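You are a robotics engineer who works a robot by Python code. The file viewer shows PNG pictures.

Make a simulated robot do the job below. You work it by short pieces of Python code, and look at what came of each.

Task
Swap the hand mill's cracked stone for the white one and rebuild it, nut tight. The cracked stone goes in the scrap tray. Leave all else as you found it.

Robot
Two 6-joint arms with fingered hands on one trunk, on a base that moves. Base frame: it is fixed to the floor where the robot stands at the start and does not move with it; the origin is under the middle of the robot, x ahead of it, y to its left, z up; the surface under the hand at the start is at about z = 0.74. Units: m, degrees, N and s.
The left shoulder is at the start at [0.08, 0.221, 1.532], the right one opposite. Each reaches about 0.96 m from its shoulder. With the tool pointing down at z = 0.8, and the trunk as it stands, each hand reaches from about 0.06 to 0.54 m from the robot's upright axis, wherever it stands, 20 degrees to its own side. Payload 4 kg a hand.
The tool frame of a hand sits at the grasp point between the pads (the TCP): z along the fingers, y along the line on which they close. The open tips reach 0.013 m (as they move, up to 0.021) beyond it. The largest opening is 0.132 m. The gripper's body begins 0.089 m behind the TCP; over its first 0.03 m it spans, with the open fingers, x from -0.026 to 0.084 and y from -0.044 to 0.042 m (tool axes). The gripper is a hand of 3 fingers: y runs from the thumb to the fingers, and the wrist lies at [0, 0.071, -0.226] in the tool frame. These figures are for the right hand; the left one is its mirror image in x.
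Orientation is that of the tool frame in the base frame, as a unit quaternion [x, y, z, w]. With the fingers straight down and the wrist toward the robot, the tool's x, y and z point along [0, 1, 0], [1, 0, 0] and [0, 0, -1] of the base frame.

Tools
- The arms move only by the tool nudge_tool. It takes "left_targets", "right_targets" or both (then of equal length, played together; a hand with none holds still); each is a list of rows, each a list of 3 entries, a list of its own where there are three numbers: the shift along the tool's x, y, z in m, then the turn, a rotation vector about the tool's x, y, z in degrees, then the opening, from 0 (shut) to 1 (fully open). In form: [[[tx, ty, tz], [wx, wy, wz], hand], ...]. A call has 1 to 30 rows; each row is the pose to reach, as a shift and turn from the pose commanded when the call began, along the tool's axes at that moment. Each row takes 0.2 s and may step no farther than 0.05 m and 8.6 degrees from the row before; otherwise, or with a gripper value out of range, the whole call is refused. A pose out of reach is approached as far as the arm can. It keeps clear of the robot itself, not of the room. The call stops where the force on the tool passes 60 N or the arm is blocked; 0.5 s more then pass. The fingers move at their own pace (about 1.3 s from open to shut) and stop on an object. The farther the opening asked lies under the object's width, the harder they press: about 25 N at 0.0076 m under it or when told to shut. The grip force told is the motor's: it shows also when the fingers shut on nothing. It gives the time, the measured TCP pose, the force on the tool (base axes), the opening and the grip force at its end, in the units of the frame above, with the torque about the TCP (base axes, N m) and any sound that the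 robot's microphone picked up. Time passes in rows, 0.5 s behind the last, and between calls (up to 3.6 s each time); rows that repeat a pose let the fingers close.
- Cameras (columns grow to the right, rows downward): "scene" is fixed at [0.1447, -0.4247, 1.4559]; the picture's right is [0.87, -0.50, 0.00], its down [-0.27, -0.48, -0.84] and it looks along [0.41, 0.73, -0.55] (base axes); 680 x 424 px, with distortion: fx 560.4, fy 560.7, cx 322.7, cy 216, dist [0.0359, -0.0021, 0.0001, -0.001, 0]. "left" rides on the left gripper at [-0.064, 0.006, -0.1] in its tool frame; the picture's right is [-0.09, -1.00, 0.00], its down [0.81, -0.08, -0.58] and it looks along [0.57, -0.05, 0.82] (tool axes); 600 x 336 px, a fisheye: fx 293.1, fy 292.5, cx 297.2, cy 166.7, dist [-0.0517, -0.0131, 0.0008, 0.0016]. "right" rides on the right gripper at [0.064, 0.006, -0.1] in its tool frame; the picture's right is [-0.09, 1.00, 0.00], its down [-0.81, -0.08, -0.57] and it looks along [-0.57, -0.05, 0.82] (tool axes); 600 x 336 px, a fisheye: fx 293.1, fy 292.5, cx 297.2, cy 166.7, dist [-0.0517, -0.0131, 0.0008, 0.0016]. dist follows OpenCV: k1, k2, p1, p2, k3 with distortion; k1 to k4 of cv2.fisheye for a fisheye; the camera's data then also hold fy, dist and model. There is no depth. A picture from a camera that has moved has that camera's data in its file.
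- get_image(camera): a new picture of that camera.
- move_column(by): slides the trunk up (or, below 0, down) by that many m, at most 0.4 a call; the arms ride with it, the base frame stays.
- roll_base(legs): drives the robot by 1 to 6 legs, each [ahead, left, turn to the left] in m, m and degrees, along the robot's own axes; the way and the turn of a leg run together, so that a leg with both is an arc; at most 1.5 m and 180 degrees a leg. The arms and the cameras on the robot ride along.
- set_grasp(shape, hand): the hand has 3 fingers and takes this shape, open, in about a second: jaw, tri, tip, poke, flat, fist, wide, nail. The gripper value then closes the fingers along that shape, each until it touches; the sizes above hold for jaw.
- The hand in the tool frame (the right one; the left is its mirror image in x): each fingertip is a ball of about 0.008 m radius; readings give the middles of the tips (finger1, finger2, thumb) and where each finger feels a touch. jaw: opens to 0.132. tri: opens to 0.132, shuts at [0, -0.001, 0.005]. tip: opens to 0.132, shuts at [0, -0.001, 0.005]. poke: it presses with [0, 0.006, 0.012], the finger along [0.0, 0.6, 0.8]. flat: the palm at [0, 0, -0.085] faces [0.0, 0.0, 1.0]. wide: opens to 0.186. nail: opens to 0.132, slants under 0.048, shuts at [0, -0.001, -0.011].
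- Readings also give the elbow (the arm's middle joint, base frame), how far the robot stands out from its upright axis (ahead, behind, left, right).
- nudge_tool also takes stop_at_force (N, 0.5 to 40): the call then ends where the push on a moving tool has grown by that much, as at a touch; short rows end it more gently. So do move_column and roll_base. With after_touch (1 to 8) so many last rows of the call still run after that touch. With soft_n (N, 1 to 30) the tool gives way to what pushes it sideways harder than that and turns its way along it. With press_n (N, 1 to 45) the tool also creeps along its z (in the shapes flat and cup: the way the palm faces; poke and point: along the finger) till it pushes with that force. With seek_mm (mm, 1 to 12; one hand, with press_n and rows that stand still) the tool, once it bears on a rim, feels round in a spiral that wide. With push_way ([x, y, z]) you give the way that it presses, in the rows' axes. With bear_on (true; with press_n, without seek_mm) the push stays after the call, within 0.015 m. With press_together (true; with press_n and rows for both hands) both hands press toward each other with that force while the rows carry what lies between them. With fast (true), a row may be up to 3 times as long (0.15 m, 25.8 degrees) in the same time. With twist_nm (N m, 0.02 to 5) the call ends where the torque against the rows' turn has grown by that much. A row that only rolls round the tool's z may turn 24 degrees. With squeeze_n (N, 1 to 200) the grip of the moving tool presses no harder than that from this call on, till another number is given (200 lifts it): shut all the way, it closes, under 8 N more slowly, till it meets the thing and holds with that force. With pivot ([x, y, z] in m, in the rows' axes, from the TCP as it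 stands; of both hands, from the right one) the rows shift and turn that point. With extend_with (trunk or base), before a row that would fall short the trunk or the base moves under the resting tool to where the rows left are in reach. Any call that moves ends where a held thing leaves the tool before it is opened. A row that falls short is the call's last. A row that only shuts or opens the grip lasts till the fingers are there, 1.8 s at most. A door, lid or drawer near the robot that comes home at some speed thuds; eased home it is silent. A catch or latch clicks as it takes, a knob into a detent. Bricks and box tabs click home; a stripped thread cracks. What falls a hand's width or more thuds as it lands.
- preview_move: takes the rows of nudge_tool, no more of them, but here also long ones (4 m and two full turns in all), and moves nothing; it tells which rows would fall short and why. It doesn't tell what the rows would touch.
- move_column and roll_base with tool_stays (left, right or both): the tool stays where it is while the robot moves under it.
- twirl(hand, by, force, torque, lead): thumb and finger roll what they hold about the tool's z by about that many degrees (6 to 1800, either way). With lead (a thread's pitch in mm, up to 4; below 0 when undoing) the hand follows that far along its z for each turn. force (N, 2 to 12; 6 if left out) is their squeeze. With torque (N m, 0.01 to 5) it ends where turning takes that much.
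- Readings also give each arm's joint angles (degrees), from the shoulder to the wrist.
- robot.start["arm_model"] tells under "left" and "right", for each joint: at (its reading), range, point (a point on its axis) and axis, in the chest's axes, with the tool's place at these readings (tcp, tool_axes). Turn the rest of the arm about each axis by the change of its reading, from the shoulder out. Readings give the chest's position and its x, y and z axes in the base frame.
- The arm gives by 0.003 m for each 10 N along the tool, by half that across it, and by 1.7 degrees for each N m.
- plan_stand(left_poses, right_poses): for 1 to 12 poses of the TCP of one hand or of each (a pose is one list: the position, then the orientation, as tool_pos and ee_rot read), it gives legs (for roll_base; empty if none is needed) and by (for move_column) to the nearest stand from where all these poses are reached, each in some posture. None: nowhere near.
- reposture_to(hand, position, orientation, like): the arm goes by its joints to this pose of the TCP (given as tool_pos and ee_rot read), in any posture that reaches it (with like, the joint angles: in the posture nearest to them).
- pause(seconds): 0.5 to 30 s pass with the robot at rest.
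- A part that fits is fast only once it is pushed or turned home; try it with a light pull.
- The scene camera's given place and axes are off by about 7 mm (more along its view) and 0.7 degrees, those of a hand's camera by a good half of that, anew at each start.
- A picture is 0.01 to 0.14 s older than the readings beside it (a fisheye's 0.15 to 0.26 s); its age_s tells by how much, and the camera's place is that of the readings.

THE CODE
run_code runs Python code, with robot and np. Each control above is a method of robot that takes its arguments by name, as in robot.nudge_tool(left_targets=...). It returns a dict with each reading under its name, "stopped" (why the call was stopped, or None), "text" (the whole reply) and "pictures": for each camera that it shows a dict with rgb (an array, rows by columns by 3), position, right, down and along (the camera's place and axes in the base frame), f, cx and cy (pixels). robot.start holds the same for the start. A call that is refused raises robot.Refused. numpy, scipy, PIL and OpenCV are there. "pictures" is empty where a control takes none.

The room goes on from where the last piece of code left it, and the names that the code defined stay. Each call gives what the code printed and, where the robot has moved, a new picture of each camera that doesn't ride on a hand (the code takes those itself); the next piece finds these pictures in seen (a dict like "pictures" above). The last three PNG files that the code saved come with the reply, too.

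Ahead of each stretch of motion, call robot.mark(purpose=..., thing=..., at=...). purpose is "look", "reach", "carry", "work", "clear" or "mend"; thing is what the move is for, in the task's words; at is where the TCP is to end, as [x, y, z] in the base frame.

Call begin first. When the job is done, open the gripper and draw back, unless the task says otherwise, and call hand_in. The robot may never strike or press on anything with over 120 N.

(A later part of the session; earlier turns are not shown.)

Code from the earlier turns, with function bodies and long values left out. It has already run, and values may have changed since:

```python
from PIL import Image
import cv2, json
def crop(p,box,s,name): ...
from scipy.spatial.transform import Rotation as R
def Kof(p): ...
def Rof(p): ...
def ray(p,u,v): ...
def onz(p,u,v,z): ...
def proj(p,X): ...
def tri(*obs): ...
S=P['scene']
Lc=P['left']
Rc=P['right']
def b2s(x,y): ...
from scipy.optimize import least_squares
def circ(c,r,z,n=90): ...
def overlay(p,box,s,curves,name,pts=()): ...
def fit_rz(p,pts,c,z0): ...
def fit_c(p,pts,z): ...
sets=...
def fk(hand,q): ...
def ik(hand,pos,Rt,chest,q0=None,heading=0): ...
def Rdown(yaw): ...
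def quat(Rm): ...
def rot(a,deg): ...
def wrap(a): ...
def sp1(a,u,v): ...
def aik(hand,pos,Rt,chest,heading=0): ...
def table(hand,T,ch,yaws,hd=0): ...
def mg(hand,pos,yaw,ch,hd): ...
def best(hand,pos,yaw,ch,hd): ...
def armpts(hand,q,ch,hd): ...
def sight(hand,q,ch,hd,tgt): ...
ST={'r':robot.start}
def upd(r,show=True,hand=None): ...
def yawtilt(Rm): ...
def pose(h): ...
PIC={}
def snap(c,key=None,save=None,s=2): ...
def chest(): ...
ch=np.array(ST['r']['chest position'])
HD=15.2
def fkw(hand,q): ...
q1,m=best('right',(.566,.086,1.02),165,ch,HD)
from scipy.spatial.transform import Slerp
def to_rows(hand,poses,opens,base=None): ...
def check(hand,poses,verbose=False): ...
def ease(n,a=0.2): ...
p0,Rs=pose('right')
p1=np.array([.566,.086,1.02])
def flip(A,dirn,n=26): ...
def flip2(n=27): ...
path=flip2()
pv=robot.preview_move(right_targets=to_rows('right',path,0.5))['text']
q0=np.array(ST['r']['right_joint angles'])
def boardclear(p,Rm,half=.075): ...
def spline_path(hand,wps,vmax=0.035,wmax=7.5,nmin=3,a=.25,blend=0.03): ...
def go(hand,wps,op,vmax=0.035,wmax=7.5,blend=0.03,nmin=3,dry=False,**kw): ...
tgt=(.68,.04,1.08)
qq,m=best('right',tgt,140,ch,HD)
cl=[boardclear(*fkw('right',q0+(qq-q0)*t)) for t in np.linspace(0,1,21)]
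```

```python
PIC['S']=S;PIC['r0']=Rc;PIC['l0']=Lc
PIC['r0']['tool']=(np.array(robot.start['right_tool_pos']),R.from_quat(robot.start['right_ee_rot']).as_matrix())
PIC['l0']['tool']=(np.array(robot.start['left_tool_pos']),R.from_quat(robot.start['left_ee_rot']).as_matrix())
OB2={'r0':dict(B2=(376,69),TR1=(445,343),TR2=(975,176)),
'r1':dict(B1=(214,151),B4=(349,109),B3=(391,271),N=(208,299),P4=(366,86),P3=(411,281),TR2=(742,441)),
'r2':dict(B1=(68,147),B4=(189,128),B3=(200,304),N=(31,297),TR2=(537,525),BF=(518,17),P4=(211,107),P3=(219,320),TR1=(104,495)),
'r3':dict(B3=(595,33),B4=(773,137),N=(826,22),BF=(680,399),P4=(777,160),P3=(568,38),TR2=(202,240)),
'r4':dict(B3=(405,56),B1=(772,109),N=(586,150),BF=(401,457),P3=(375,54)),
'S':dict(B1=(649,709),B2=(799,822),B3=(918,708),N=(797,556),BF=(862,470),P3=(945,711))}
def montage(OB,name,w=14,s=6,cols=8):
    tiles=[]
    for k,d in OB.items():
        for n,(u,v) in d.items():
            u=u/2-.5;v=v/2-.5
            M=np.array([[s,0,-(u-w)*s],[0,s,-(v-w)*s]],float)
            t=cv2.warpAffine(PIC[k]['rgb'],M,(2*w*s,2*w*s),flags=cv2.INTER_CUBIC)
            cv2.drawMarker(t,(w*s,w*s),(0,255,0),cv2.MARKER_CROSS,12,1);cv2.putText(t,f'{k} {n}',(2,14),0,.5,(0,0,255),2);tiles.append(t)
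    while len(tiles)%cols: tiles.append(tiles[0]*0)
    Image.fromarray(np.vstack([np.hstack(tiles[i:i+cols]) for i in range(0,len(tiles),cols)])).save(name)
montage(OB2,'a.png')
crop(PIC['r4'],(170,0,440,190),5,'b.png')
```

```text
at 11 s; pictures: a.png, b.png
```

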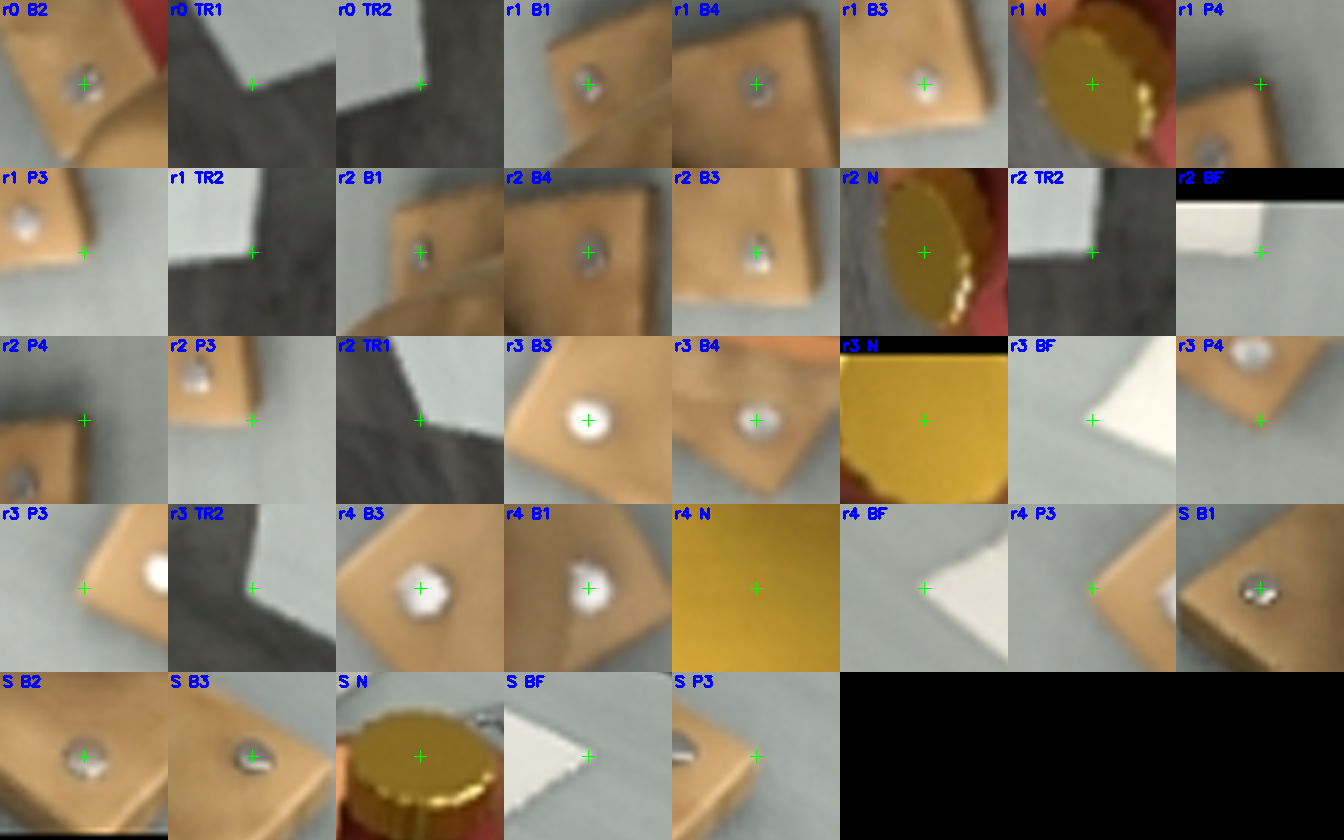

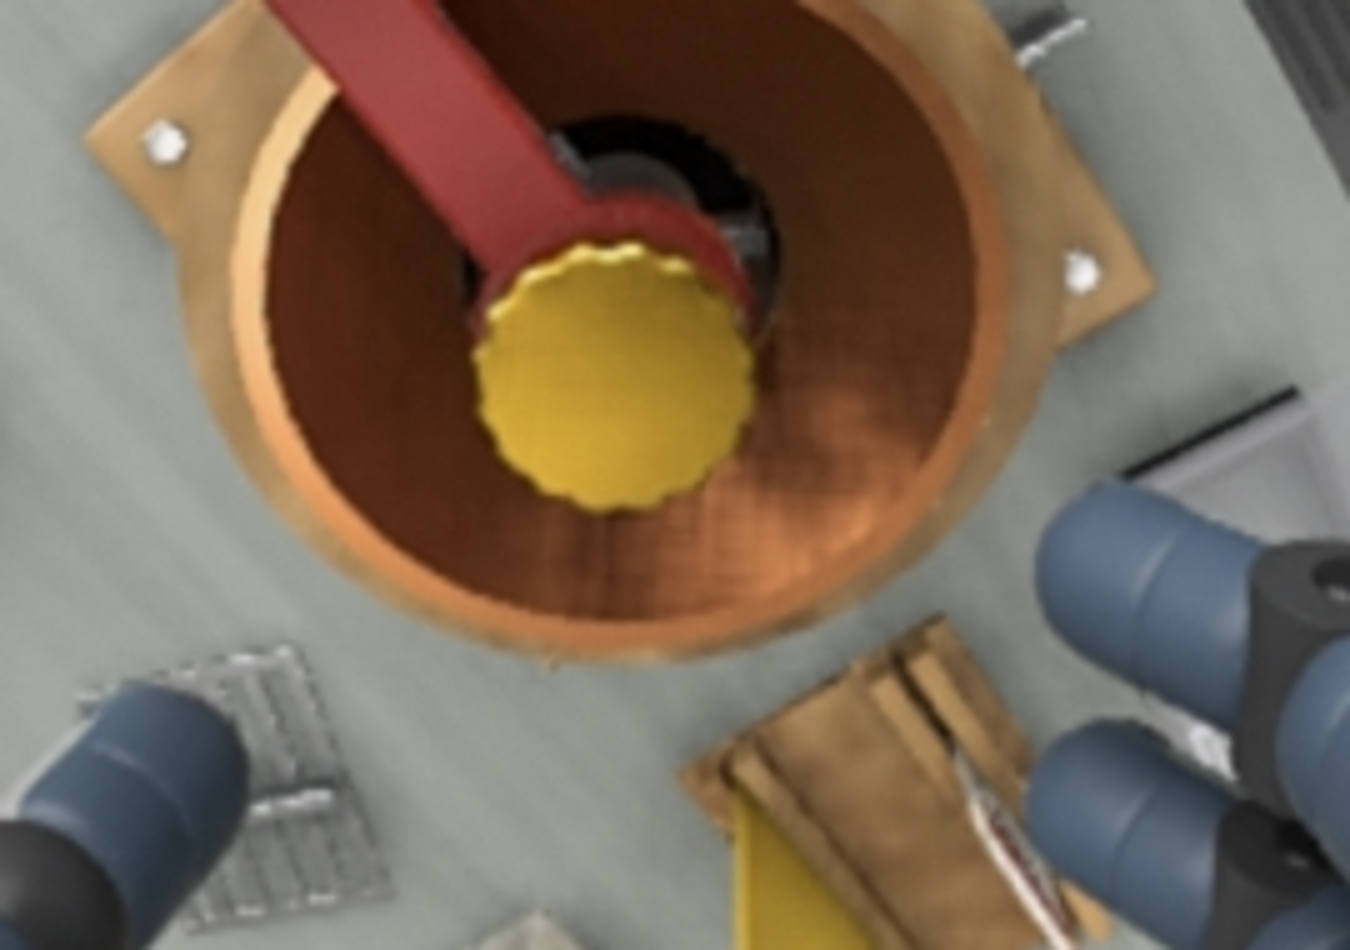

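```python
for k in ['r0','r1','r2','r3','r4']:
    p=PIC[k];tp,tR=p['tool'];print(k,tR.T@(p['position']-tp),tR.T@p['along'],tR.T@p['right'])
OB2['r4'].update(B3=(406,57),B1=(773,109),N=(586,151));OB2['r3'].update(B4=(774,137),TR2=(200,242));OB2['r0'].update(TR1=(444,345),TR2=(977,178));OB2['r1'].update(TR2=(743,442));OB2['r2'].update(TR2=(539,526),TR1=(105,496));OB2['S'].update(B1=(649,710),B2=(799,823),B3=(918,709))
for k in OB2:
    OB2[k].pop('P4',None);OB2[k].pop('P3',None)
CAL={'right':np.zeros(6),'left':np.zeros(6),'scene':np.zeros(6)}
def camname(k): return {'r':'right','l':'left','S':'scene'}[k[0]]
def corr(p,x,extra=None):
    q=dict(p);Rm=Rof(p);q['position']=np.array(p['position'])+Rm@x[:3]+(0 if extra is None else extra[:3]);Rn=Rm@R.from_rotvec(x[3:]).as_matrix()
    if extra is not None: Rn=R.from_rotvec(extra[3:]).as_matrix()@Rn
    q['right'],q['down'],q['along']=Rn.T;return q
def cam(k): return corr(PIC[k],CAL[camname(k)])
TIPS=[] # (pic key, tool-frame point, pixel)
def c5(x,y): return 170+x/5-.5,y/5-.5
TIPS+= [('r4',[0.012,0.042,0.0048],c5(1120,570)),('r4',[-0.012,0.042,0.0048],c5(1103,795)),('r4',[0,-0.0428,0.0047],c5(167,765))]
def BA(OB,TIPS,prior={},verbose=True):
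    names=sorted({n for d in OB.values() for n in d});keys=list(OB)
    X0=[]
    for n in names:
        ob=[(cam(k),d[n][0]/2-.5,d[n][1]/2-.5) for k,d in OB.items() if n in d]
        X0.append(tri(*ob)[0] if len(ob)>1 else onz(*ob[0],.76))
    cn=['right','left','scene'];nk=len(keys)
    def un(x): return {c:x[6*i:6*i+6] for i,c in enumerate(cn)},x[18:18+6*nk].reshape(-1,6),dict(zip(names,x[18+6*nk:].reshape(-1,3)))
    def f(x):
        c,e,X=un(x);r=[]
        for i,k in enumerate(keys):
            p=corr(PIC[k],c[camname(k)],e[i] if k[0]!='S' else None);ns=list(OB[k])
            r+=list(((proj(p,[X[n] for n in ns])-(np.array([OB[k][n] for n in ns])/2-.5))/.5).ravel())
            r+=list(e[i]/np.array([.0009]*3+[.002]*3))
        for k,t,uv in TIPS:
            tp,tR=PIC[k]['tool'];p=corr(PIC[k],c[camname(k)]);r+=list((proj(p,tp+tR@np.array(t))[0]-uv)/2.0)
        for n in cn: r+=list(c[n]/(np.array([.003]*3+[.005]*3)*(1.8 if n=='scene' else 1)))
        zs=[X[n][2] for n in('B1','B2','B3','B4')];r+=list((np.array(zs)-np.mean(zs))/.0003)
        r+=list((X['B1']+X['B3']-X['B2']-X['B4'])[:2]/.0003)+list(((X['B1']+X['B3'])/2-X['N'])[:2]/.0003)
        r.append((X['TR1'][2]-X['TR2'][2])/.0005)
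        return np.array(r)
    s=least_squares(f,np.r_[np.concatenate([CAL[c] for c in cn]),np.zeros(6*nk),np.ravel(X0)],loss='soft_l1',f_scale=2,x_scale=.01)
    c,e,X=un(s.x)
    if verbose:
        print('rms',np.sqrt(np.mean(s.fun**2)),'max',np.abs(s.fun).max())
        for n in cn: print(n,c[n][:3],np.degrees(c[n][3:]))
        for n in names: print(n,X[n])
        print(dict(zip(keys,np.round(e[:,:3]*1000,1))))
    return c,X
CAL,XP=BA(OB2,TIPS)
p=cam('r4');tp,tR=p['tool']
for k,t,uv in TIPS: print(proj(PIC[k],tp+tR@np.array(t))[0],proj(p,tp+tR@np.array(t))[0],uv)
```

```text
r0 [ 0.0631  0.0061 -0.0998] [-0.5709 -0.0524  0.8194] [-0.0924  0.9957 -0.0008]
r1 [ 0.0631  0.0069 -0.099 ] [-0.5722 -0.0539  0.8184] [-0.0944  0.9955 -0.0003]
r2 [ 0.0653  0.0055 -0.0998] [-0.5724 -0.0513  0.8183] [-0.0914  0.9958 -0.0015]
r3 [ 0.0637  0.0062 -0.0998] [-0.571  -0.0535  0.8192] [-0.092   0.9958  0.0007]
r4 [ 0.0641  0.0049 -0.0991] [-0.5722 -0.0549  0.8183] [-0.094   0.9955  0.0009]
rms 0.4716524678851779 max 1.467283717327632
right [ 0.0014  0.0028 -0.0027] [0.0781 0.0632 0.1132]
left [ 0. -0.  0.] [-0. -0. -0.]
scene [0.0044 0.0012 0.0007] [-0.0981 -0.0398  0.0542]
B1 [0.468  0.1326 0.7586]
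B2 [ 0.5106 -0.0177  0.7585]
B3 [0.6607 0.0237 0.7586]
B4 [0.6179 0.1741 0.7585]
BF [0.8512 0.3305 0.7426]
N [0.5645 0.0783 0.9194]
TR1 [ 0.5039 -0.3037  0.7401]
TR2 [ 1.0564 -0.1509  0.74  ]
{'r0': array([ 0.1, -0.1,  0.5]), 'r1': array([0.2, 0.3, 0. ]), 'r2': array([-0.2, -0.4, -0.6]), 'r3': array([-0.2, -0. ,  0.3]), 'r4': array([-0.1,  0.3, -0.3]), 'S': array([ 0.,  0., -0.])}
[399.6786 117.5799] [393.8714 112.1004] (393.5, 113.5)
[395.0679 165.4131] [390.1367 159.5502] (390.1, 158.5)
[203.517  158.0498] [202.2524 152.6296] (202.9, 152.5)
at 11 s; pictures: none, as the robot has not moved
```

```python
C=XP['N'][:2].copy();Sc=cam('S');p4=cam('r4')
for k,v in sets.items(): print(k,fit_rz(Sc,[b2s(*q) for q in v],C,0.85))
print('nut r4',fit_c(p4,[c5(*q) for q in[(474,370),(500,468),(615,512),(715,472),(755,385),(715,282),(620,241),(520,278)]],.9194))
hp=[(232,300),(260,440),(350,560),(480,635),(620,653),(800,615),(930,500),(1003,300),(960,130),(860,15),(270,140)]
print('hopper r4',fit_c(p4,[c5(*q) for q in hp],.876),fit_rz(p4,[c5(*q) for q in hp],C,.876))
print('nut bottom',[onz(Sc,*b2s(592,261),z)[:2]-C for z in(.90,.903,.906)])
KN,_=tri((Sc,*b2s(952,283)),(cam('r0'),395/2-.5,102/2-.5));print('knob',KN,np.linalg.norm(KN[:2]-C),np.degrees(np.arctan2(*(KN[:2]-C)[::-1])))
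cur=[circ(C,.0175,.9194),circ(C,.0175,.904),circ(C,.0195,.902),circ(C,.0195,.886),circ(C,.061,.877),circ(C,.078,.849),circ(C,.078,.81),circ(C,.076,.757)]
overlay(Sc,(300,250,490,424),6,cur,'a.png')
overlay(cam('r2'),(0,40,130,240),6,cur,'b.png')
crop(PIC['r2'],(0,40,130,240),6,'c.png')
```

```text
hopper (array([0.0612, 0.8781]), np.float64(0.0016612912750793782))
cover (array([0.0784, 0.849 ]), np.float64(0.004844221932936613))
bottom (array([0.0809, 0.7639]), np.float64(0.00295976916553789))
seam (array([0.0771, 0.8   ]), np.float64(0.00014828026780548675))
nut (array([0.018 , 0.9202]), np.float64(0.0007963124790979145))
hole (array([0.0276, 0.8516]), np.float64(0.0016740225862518915))
nut r4 (array([0.5651, 0.0784, 0.0184]), np.float64(0.0006408926183767392))
hopper r4 (array([0.5662, 0.08  , 0.0615]), np.float64(0.0006866239060757812)) (array([0.0589, 0.8852]), np.float64(0.0014407203765877466))
nut bottom [array([-0.0055, -0.0101]), array([-0.0077, -0.0128]), array([-0.01  , -0.0155])]
knob [ 0.5911 -0.0187  0.9457] 0.10060477892023069 -74.65230129931076
at 11 s; pictures: a.png, b.png, c.png
```

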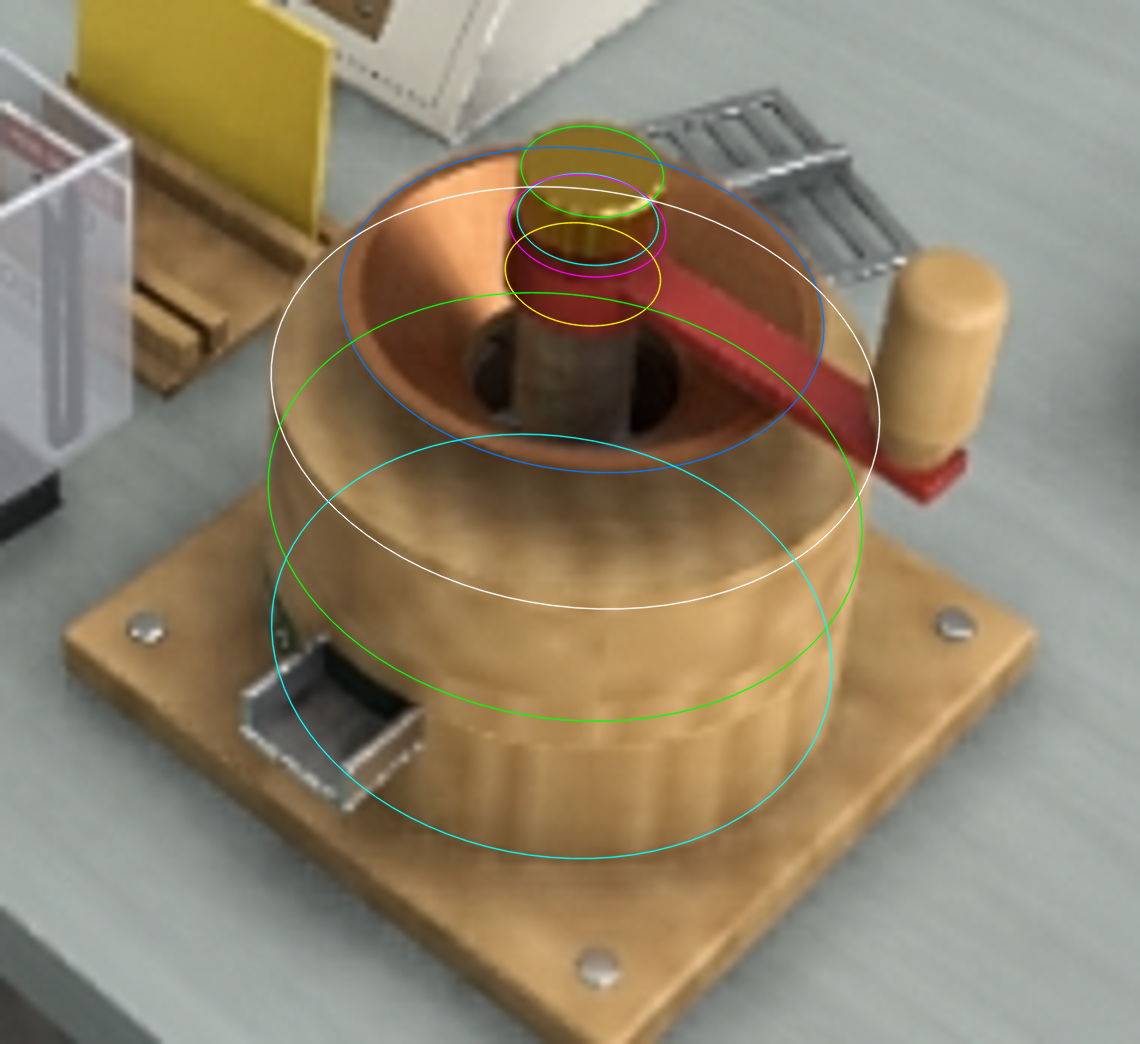

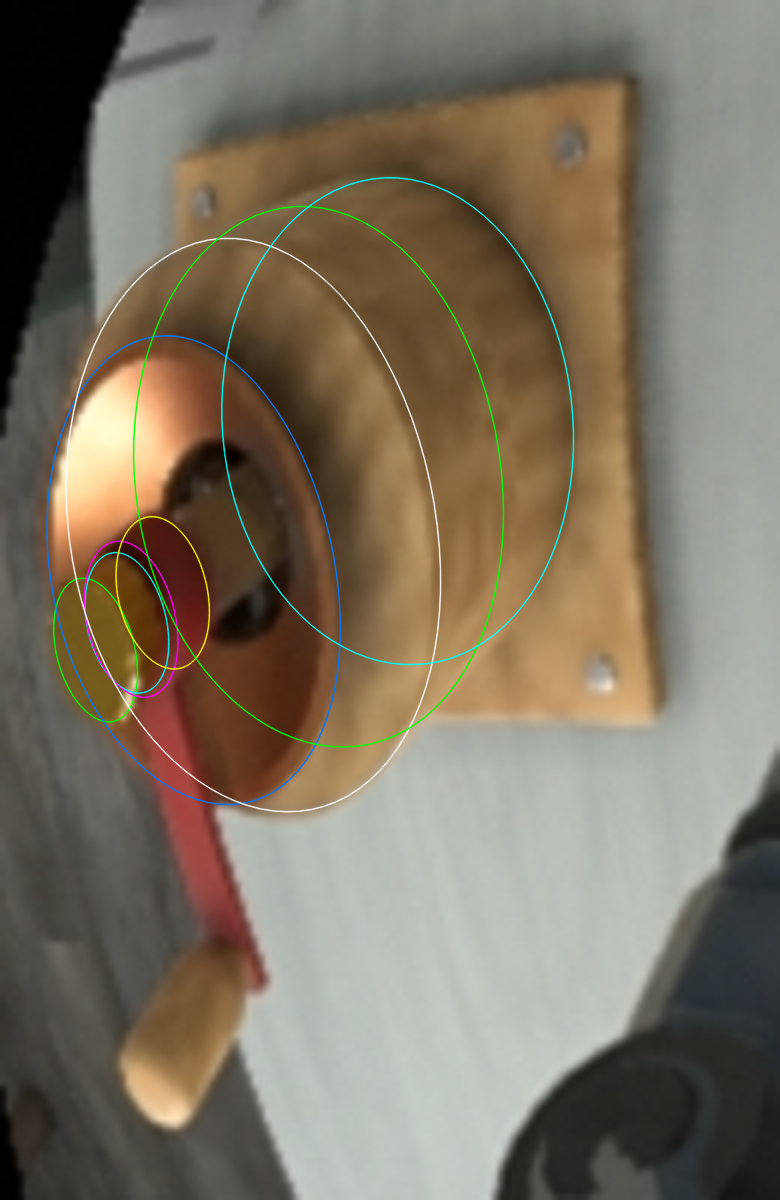

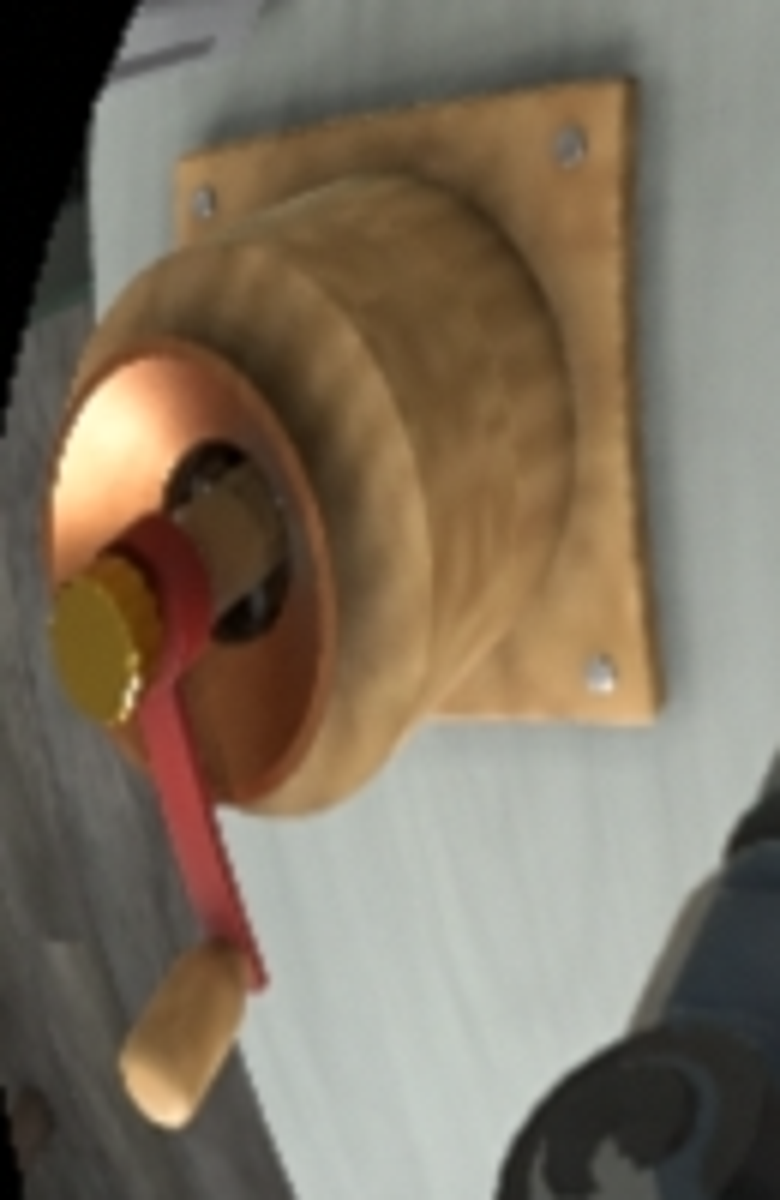

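```python
CMD={'right':(np.array([.5657,.0856,.9997]),Rdown(164.9)),'left':pose('left')}
def cmdpose(h): return CMD[h]
def spline_from(hand,wps,**k):
    global pose
    keep=pose;pose=cmdpose
    try: return spline_path(hand,wps,**k)
    finally: pose=keep
def run(hand,path,op,show=True,**kw):
    if isinstance(op,tuple): op=np.linspace(op[0],op[1],len(path)+1)[1:]
    r=upd(robot.nudge_tool(**{hand+'_targets':to_rows(hand,path,op,CMD[hand])},**kw),show,hand=hand)
    mp,mR=pose(hand)
    if r['stopped'] is None and np.linalg.norm(mp-path[-1][0])<.004 and not any(k in kw for k in('press_n','soft_n')): CMD[hand]=path[-1]
    else: CMD[hand]=(mp,mR);print('  (cmd resynced)')
    return r
def go(hand,wps,op,vmax=0.035,wmax=7.5,blend=0.03,nmin=3,dry=False,hold=0,**kw):
    path=spline_from(hand,wps,vmax=vmax,wmax=wmax,nmin=nmin,blend=blend);ms=check(hand,path,dry)
    if dry: return path
    assert min(ms)>2,'joint margin'
    if isinstance(op,tuple): op=list(np.linspace(op[0],op[1],len(path)+1)[1:])+[op[1]]*hold
    return run(hand,path+[path[-1]]*hold,op,**kw)
def tips(h): print('tips',ST['r'][h+'_fingertips'],{k:v for k,v in ST['r'].items() if k.startswith(h) and 'touch' in k})
C=np.array([.5647,.0784])
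robot.mark(purpose='reach',thing='nut',at=[*C,.918])
r=go('right',[((*C,.96),Rdown(165)),((*C,.918),Rdown(165))],(.5,.40),vmax=.025)
tips('right')
p=snap('right','r5');p=cam('r5')
overlay(p,(170,60,440,260),4.5,[circ(C,.018,.9197),circ(C,.06,.879)],'a.png')
```

```text
n 4 min margin 29.7 max step 0.0251 0.1 max dq 4.0
stopped: None t 12.8
right pos [0.5655, 0.0779, 0.9207] yaw/tilt [164.9   0.1   0.1] F [0.3, 0.2, 0.3] T [-0.03, -0.01, 0.01] w 0.0532 gf 0.1 q [-26.7, -14.1, 0.0, 108.5, -34.4, -72.9, -118.9]
  | right joints allow a turn about the tool's z of: [60.0, -40.0]
tips [[0.0123, 0.0336, 0.0041], [-0.0127, 0.034, 0.0044], [-0.0003, -0.0353, 0.0044]] {}
at 13 s; pictures: scene, a.png
```

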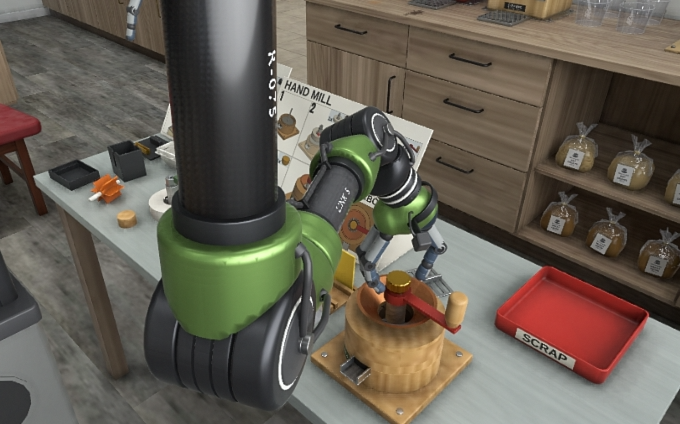

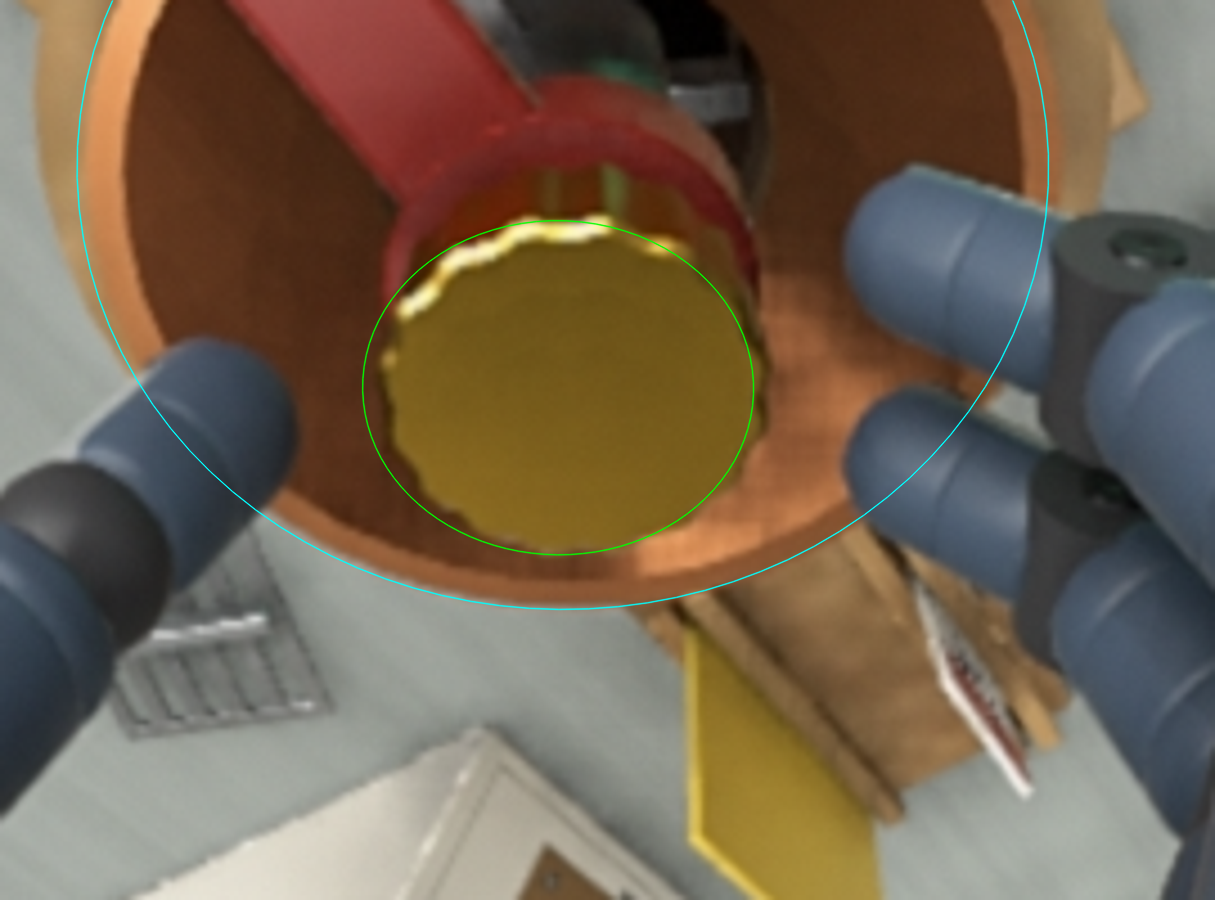

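```python
r=robot.get_image(camera='right');print(r['text'])
print(fkw('right',ST['r']['right_joint angles'])[0],ST['r']['chest position'],p['position'],PIC['r5']['position'])
def c45(x,y): return 170+x/4.5-.5,60+y/4.5-.5
pts=[c45(*q) for q in[(383,362),(397,445),(470,525),(560,552),(665,535),(745,470),(768,390),(735,295),(680,240),(600,215),(520,218),(440,255),(400,300)]]
for z in(.917,.9197,.922): print(z,fit_c(p,pts,z))
```

```text
taken
[0.5646 0.0771 0.9217] [0.1479, 0.0965, 1.5302] [0.5412 0.0199 1.0228] [0.5422 0.0187 1.019 ]
0.917 (array([0.5636, 0.08  , 0.0185]), np.float64(0.0005441092589353776))
0.9197 (array([0.5631, 0.0785, 0.0181]), np.float64(0.0005302210844603805))
0.922 (array([0.5626, 0.0772, 0.0177]), np.float64(0.000518390417317445))
at 13 s; pictures: none, as the robot has not moved
```

```python
CMD['right']=pose('right')
robot.mark(purpose='work',thing='nut',at=[.5645,.0782,.918])
r=go('right',[((.5645,.0782,.918),Rdown(165))],(.36,.31),nmin=2)
r=upd(robot.twirl(hand='right',by=-360,force=8,lead=-2),hand='right');print(r['text'])
p=snap('right','r6');p=cam('r6')
overlay(p,(170,60,440,260),4.5,[circ(C,.018,.9197),circ(C,.06,.879)],'a.png')
```

```text
n 2 min margin 39.2 max step 0.0014 0.1 max dq 0.2
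stopped: None t 13.7
right pos [0.5649, 0.0789, 0.9153] yaw/tilt [165.3  -0.   -0.2] F [-0.4, -0.9, 0.4] T [0.0, -0.02, 0.03] w 0.0389 gf 0.0 q [-26.8, -14.2, 0.0, 107.9, -34.4, -72.3, -118.9]
  | right joints allow a turn about the tool's z of: [60.0, -40.0]
stopped: None t 76.7
right pos [0.5653, 0.0794, 0.9154] yaw/tilt [185.5  -0.4  -0.3] F [0.7, -0.2, -1.5] T [0.01, -0.02, 0.01] w 0.0372 gf 0.1 q [-23.2, -16.5, 0.0, 110.0, -23.6, -60.8, -141.6]
  | fingers rolled: -304.0
  | strokes: 6
t: 76.7
left_tool_pos: [0.4765, 0.8897, 1.1044]
left_ee_rot: [0.608, 0.794, -0.002, 0.001]
left_contact_force: [0.2, 0.3, 0.5]
left_mean force: [0.06, 0.04, -0.04]
left_torque: [0.01, -0.04, -0.04]
left_grip_width: 0.1323
left_finger_force: 0.0
left_shape: jaw
left_fingertips: [[-0.0117, 0.0739, 0.0055], [0.0123, 0.074, 0.0044], [-0.0003, -0.0749, 0.0044]]
left_joint angles: [41.6, 65.9, 0.0, 16.8, -27.5, -112.4, -45.4]
left_elbow: [0.3571, 0.6264, 1.4102]
right_tool_pos: [0.5653, 0.0794, 0.9154]
right_ee_rot: [0.74, -0.672, -0.001, 0.004]
right_contact_force: [0.7, -0.2, -1.5]
right_mean force: [0.01, -0.03, -0.02]
right_torque: [0.01, -0.02, 0.01]
right_grip_width: 0.0372
right_finger_force: 0.1
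right_shape: tip
right_fingertips: [[0.0123, 0.0269, 0.0051], [-0.012, 0.0266, 0.0054], [-0.0004, -0.0264, 0.0045]]
right_joint angles: [-23.2, -16.5, 0.0, 110.0, -23.6, -60.8, -141.6]
right_elbow: [0.2239, -0.1391, 1.1619]
trunk travel left (down, up): [-0.783, 0.057]
robot x, y, heading: [0.1395, 0.0909, 15.5]
stands out: [0.667, 0.29, 0.738, 0.313]
chest position: [0.1478, 0.0964, 1.5297]
chest axes: [[0.965, 0.2623, -0.0022], [-0.2623, 0.965, -0.0015], [0.0017, 0.002, 1.0]]
fingers rolled: -304.0
strokes: 6
at 77 s; pictures: scene, a.png
```

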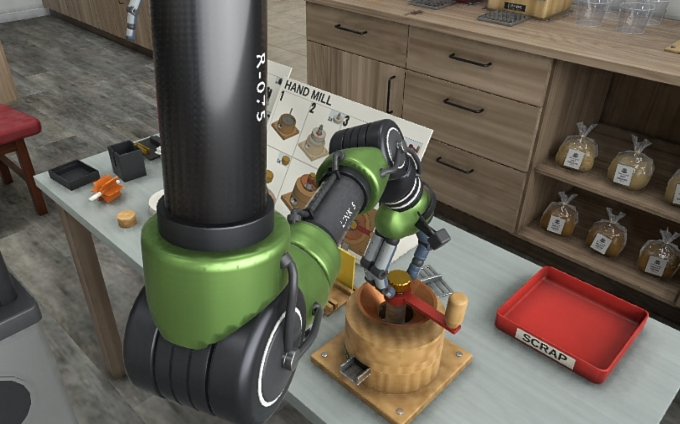

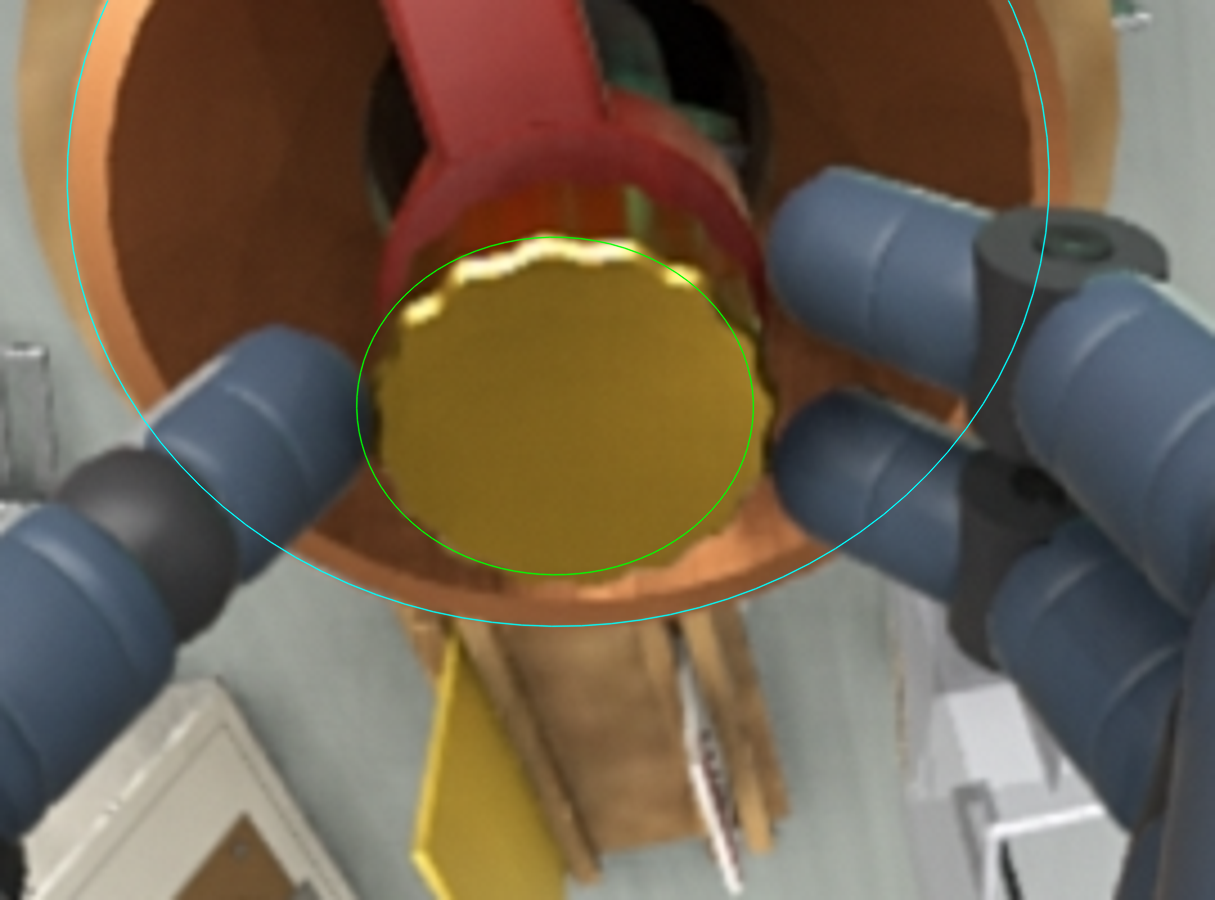

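```python
def avg(c,n=6):
    ps=[robot.get_image(camera=c)['pictures'][c] for _ in range(n)];p=dict(ps[0]);p['rgb']=np.mean([q['rgb'] for q in ps],0).round().astype(np.uint8)
    if c!='scene': p['tool']=pose(c)
    return p
s1=avg('scene');PIC['S1']=s1
def side(imgs,box,s,name):
    ims=[np.array(Image.fromarray(i['rgb']).crop(box).resize((int((box[2]-box[0])*s),int((box[3]-box[1])*s)),Image.BICUBIC)) for i in imgs]
    Image.fromarray(np.hstack(ims)).save(name)
side([S,s1],(372,260,427,320),12,'a.png')
print(np.c_[np.arange(266,298),S['rgb'][266:298,398],s1['rgb'][266:298,398]])
```

```text
[[266 160 167 162 160 166 160]
 [267 160 167 162 161 168 160]
 [268 162 167 159 167 170 156]
 [269 165 165 148 152 145 118]
 [270 142 131  96 112  96  51]
 [271 124 104  49 119  95  38]
 [272 131 105  39 121  96  33]
 [273 134 106  36 121  96  32]
 [274 134 104  34 120  95  31]
 [275 134 105  35 120  94  31]
 [276 135 106  35 119  94  30]
 [277 134 106  34 121  95  32]
 [278 137 109  36 120  95  31]
 [279 136 107  35 120  95  31]
 [280 136 107  36 120  95  31]
 [281 136 107  36 120  95  31]
 [282 135 106  34 120  95  30]
 [283 133 104  32 116  89  21]
 [284 140 112  38 131 102  31]
 [285 143 115  44 123  90  24]
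 [286 112  85  21  92  57   0]
 [287 102  76  18  98  61   9]
 [288 101  75  21 100  63  12]
 [289  99  73  20  97  61  11]
 [290  97  70  19  97  60  14]
 [291  93  67  21  92  59  22]
 [292  88  61  24  68  41  18]
 [293  54  20   0 105  75  65]
 [294  80  33  20  74  31  25]
 [295  93  33  25  86  28  23]
 [296  99  30  24  95  28  22]
 [297 111  33  27 110  36  29]]
at 77 s; pictures: a.png
```

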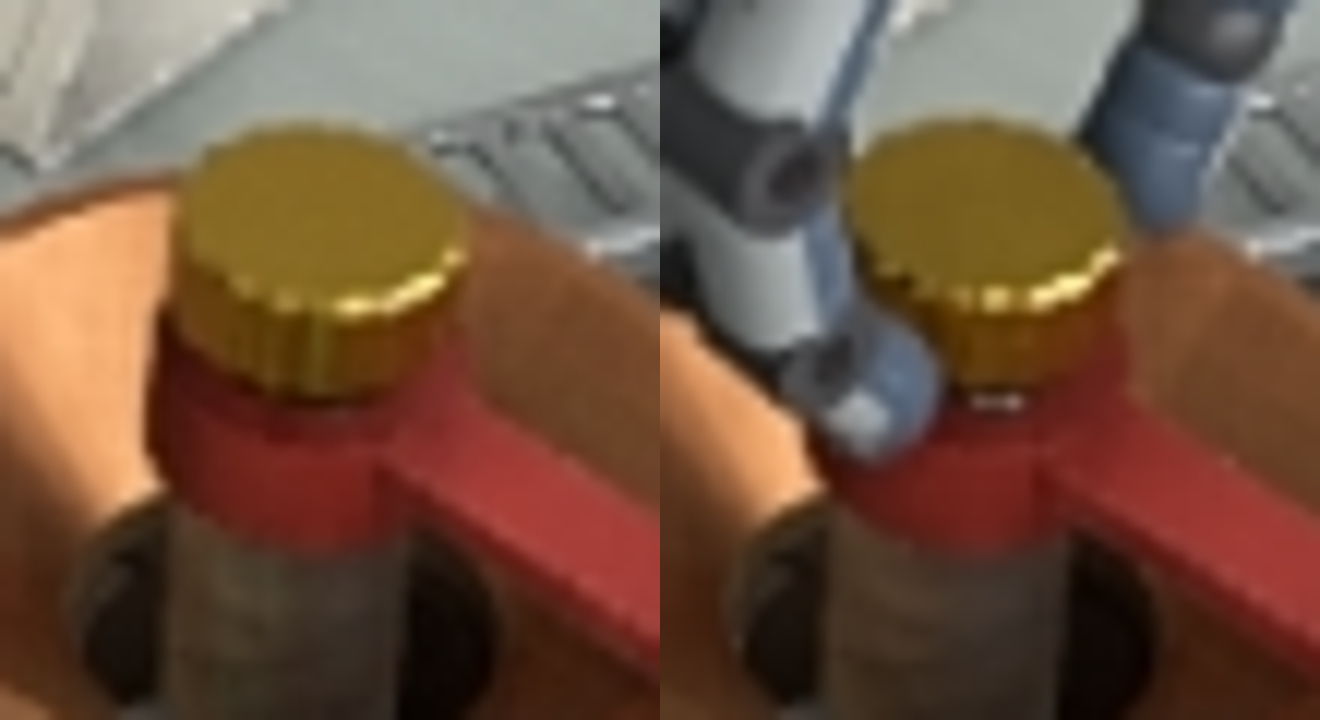

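```python
robot.mark(purpose='work',thing='nut',at=[.5645,.0782,.921])
r=upd(robot.twirl(hand='right',by=-1080,force=8,lead=-1.5),hand='right');tips('right')
CMD['right']=pose('right')
p=snap('right','r7');p=cam('r7')
overlay(p,(170,60,440,260),4.5,[circ(C,.018,.9197),circ(C,.06,.879)],'a.png')
s2=avg('scene');side([S,s2],(372,250,427,320),10,'b.png')
```

```text
stopped: None t 140.1
right pos [0.5649, 0.0787, 0.9182] yaw/tilt [185.   -1.1   0.3] F [0.7, 0.3, -0.7] T [0.0, -0.02, 0.01] w 0.0398 gf 0.0 q [-22.4, -16.4, 0.0, 110.3, -22.2, -61.3, -142.3]
  | fingers rolled: -360.0
  | strokes: 6
tips [[0.0124, 0.0283, 0.0057], [-0.012, 0.0272, 0.0065], [-0.0005, -0.0288, 0.0034]] {}
at 140 s; pictures: scene, a.png, b.png
```

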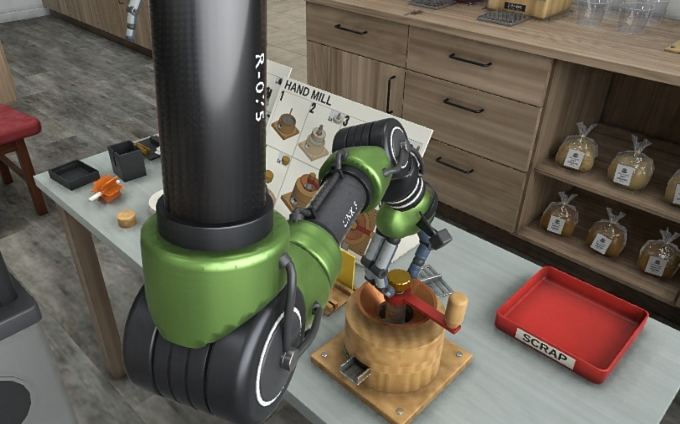

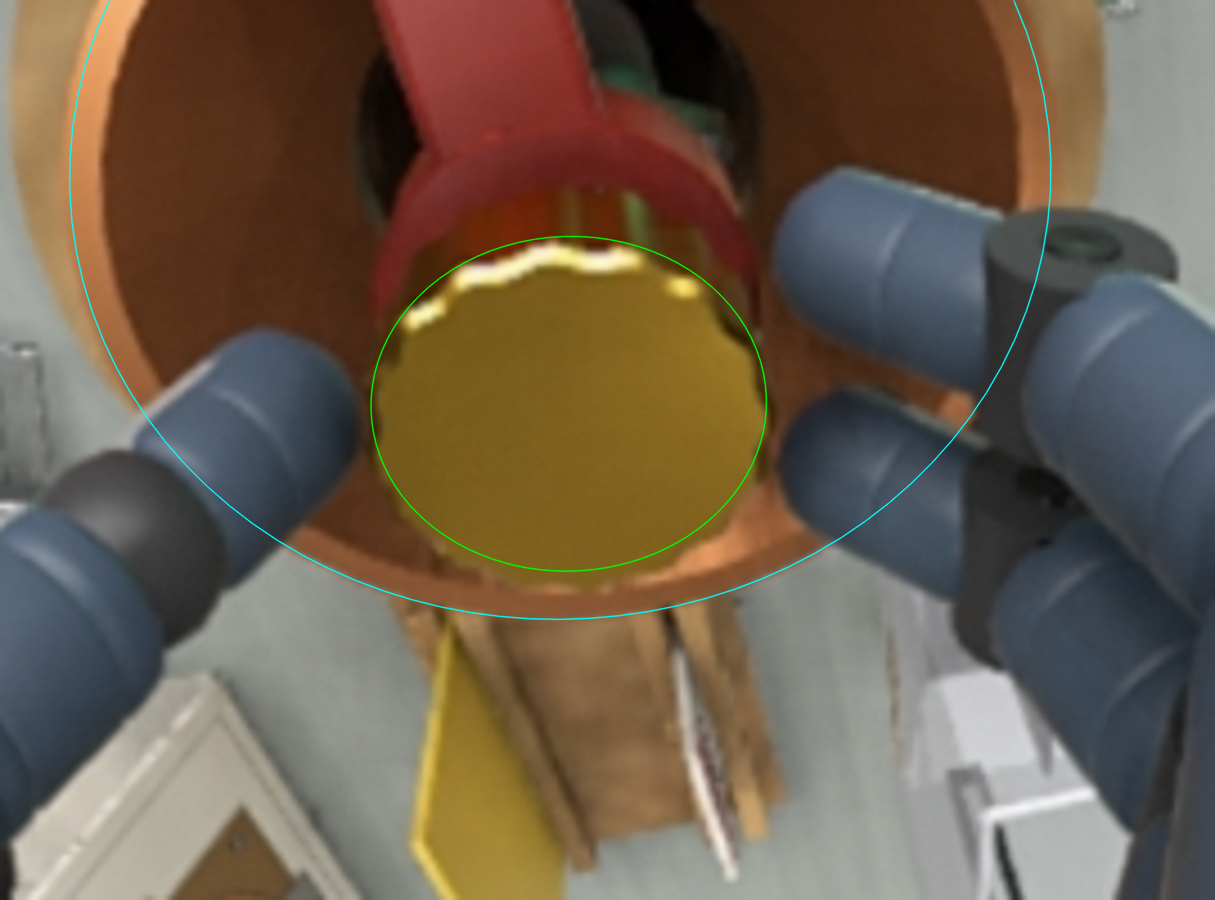

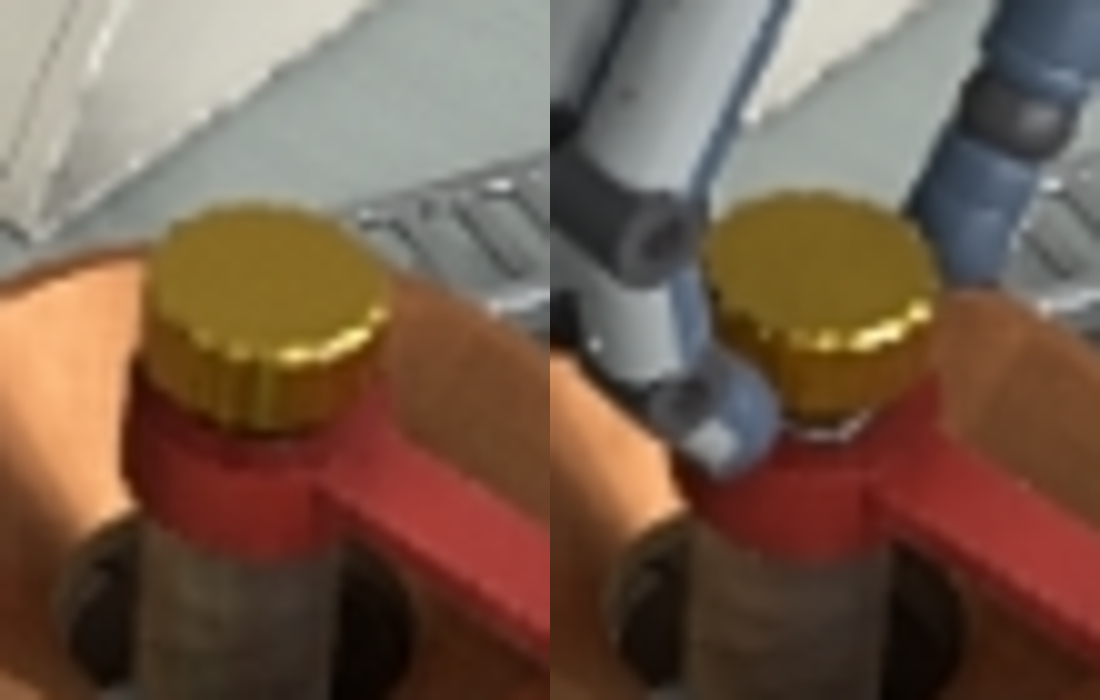

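```python
r=upd(robot.twirl(hand='right',by=-1080,force=8,lead=-1.5),hand='right');tips('right')
CMD['right']=pose('right')
p=snap('right','r8');p=cam('r8')
overlay(p,(170,60,440,260),4.5,[circ(C,.018,.9197),circ(C,.06,.879)],'a.png')
s2=avg('scene');side([S,s2],(372,250,427,320),10,'b.png')
```

```text
stopped: None t 204.8
right pos [0.5649, 0.0799, 0.9181] yaw/tilt [184.5  -1.5   0.6] F [-0.6, 0.1, -0.4] T [0.01, 0.0, 0.0] w 0.0409 gf 0.0 q [-22.3, -16.2, 0.0, 110.3, -22.2, -61.7, -141.7]
  | fingers rolled: -360.0
  | strokes: 6
tips [[0.0111, 0.0289, 0.0062], [-0.0118, 0.028, 0.0057], [-0.0005, -0.0288, 0.0034]] {}
at 205 s; pictures: scene, a.png, b.png
```

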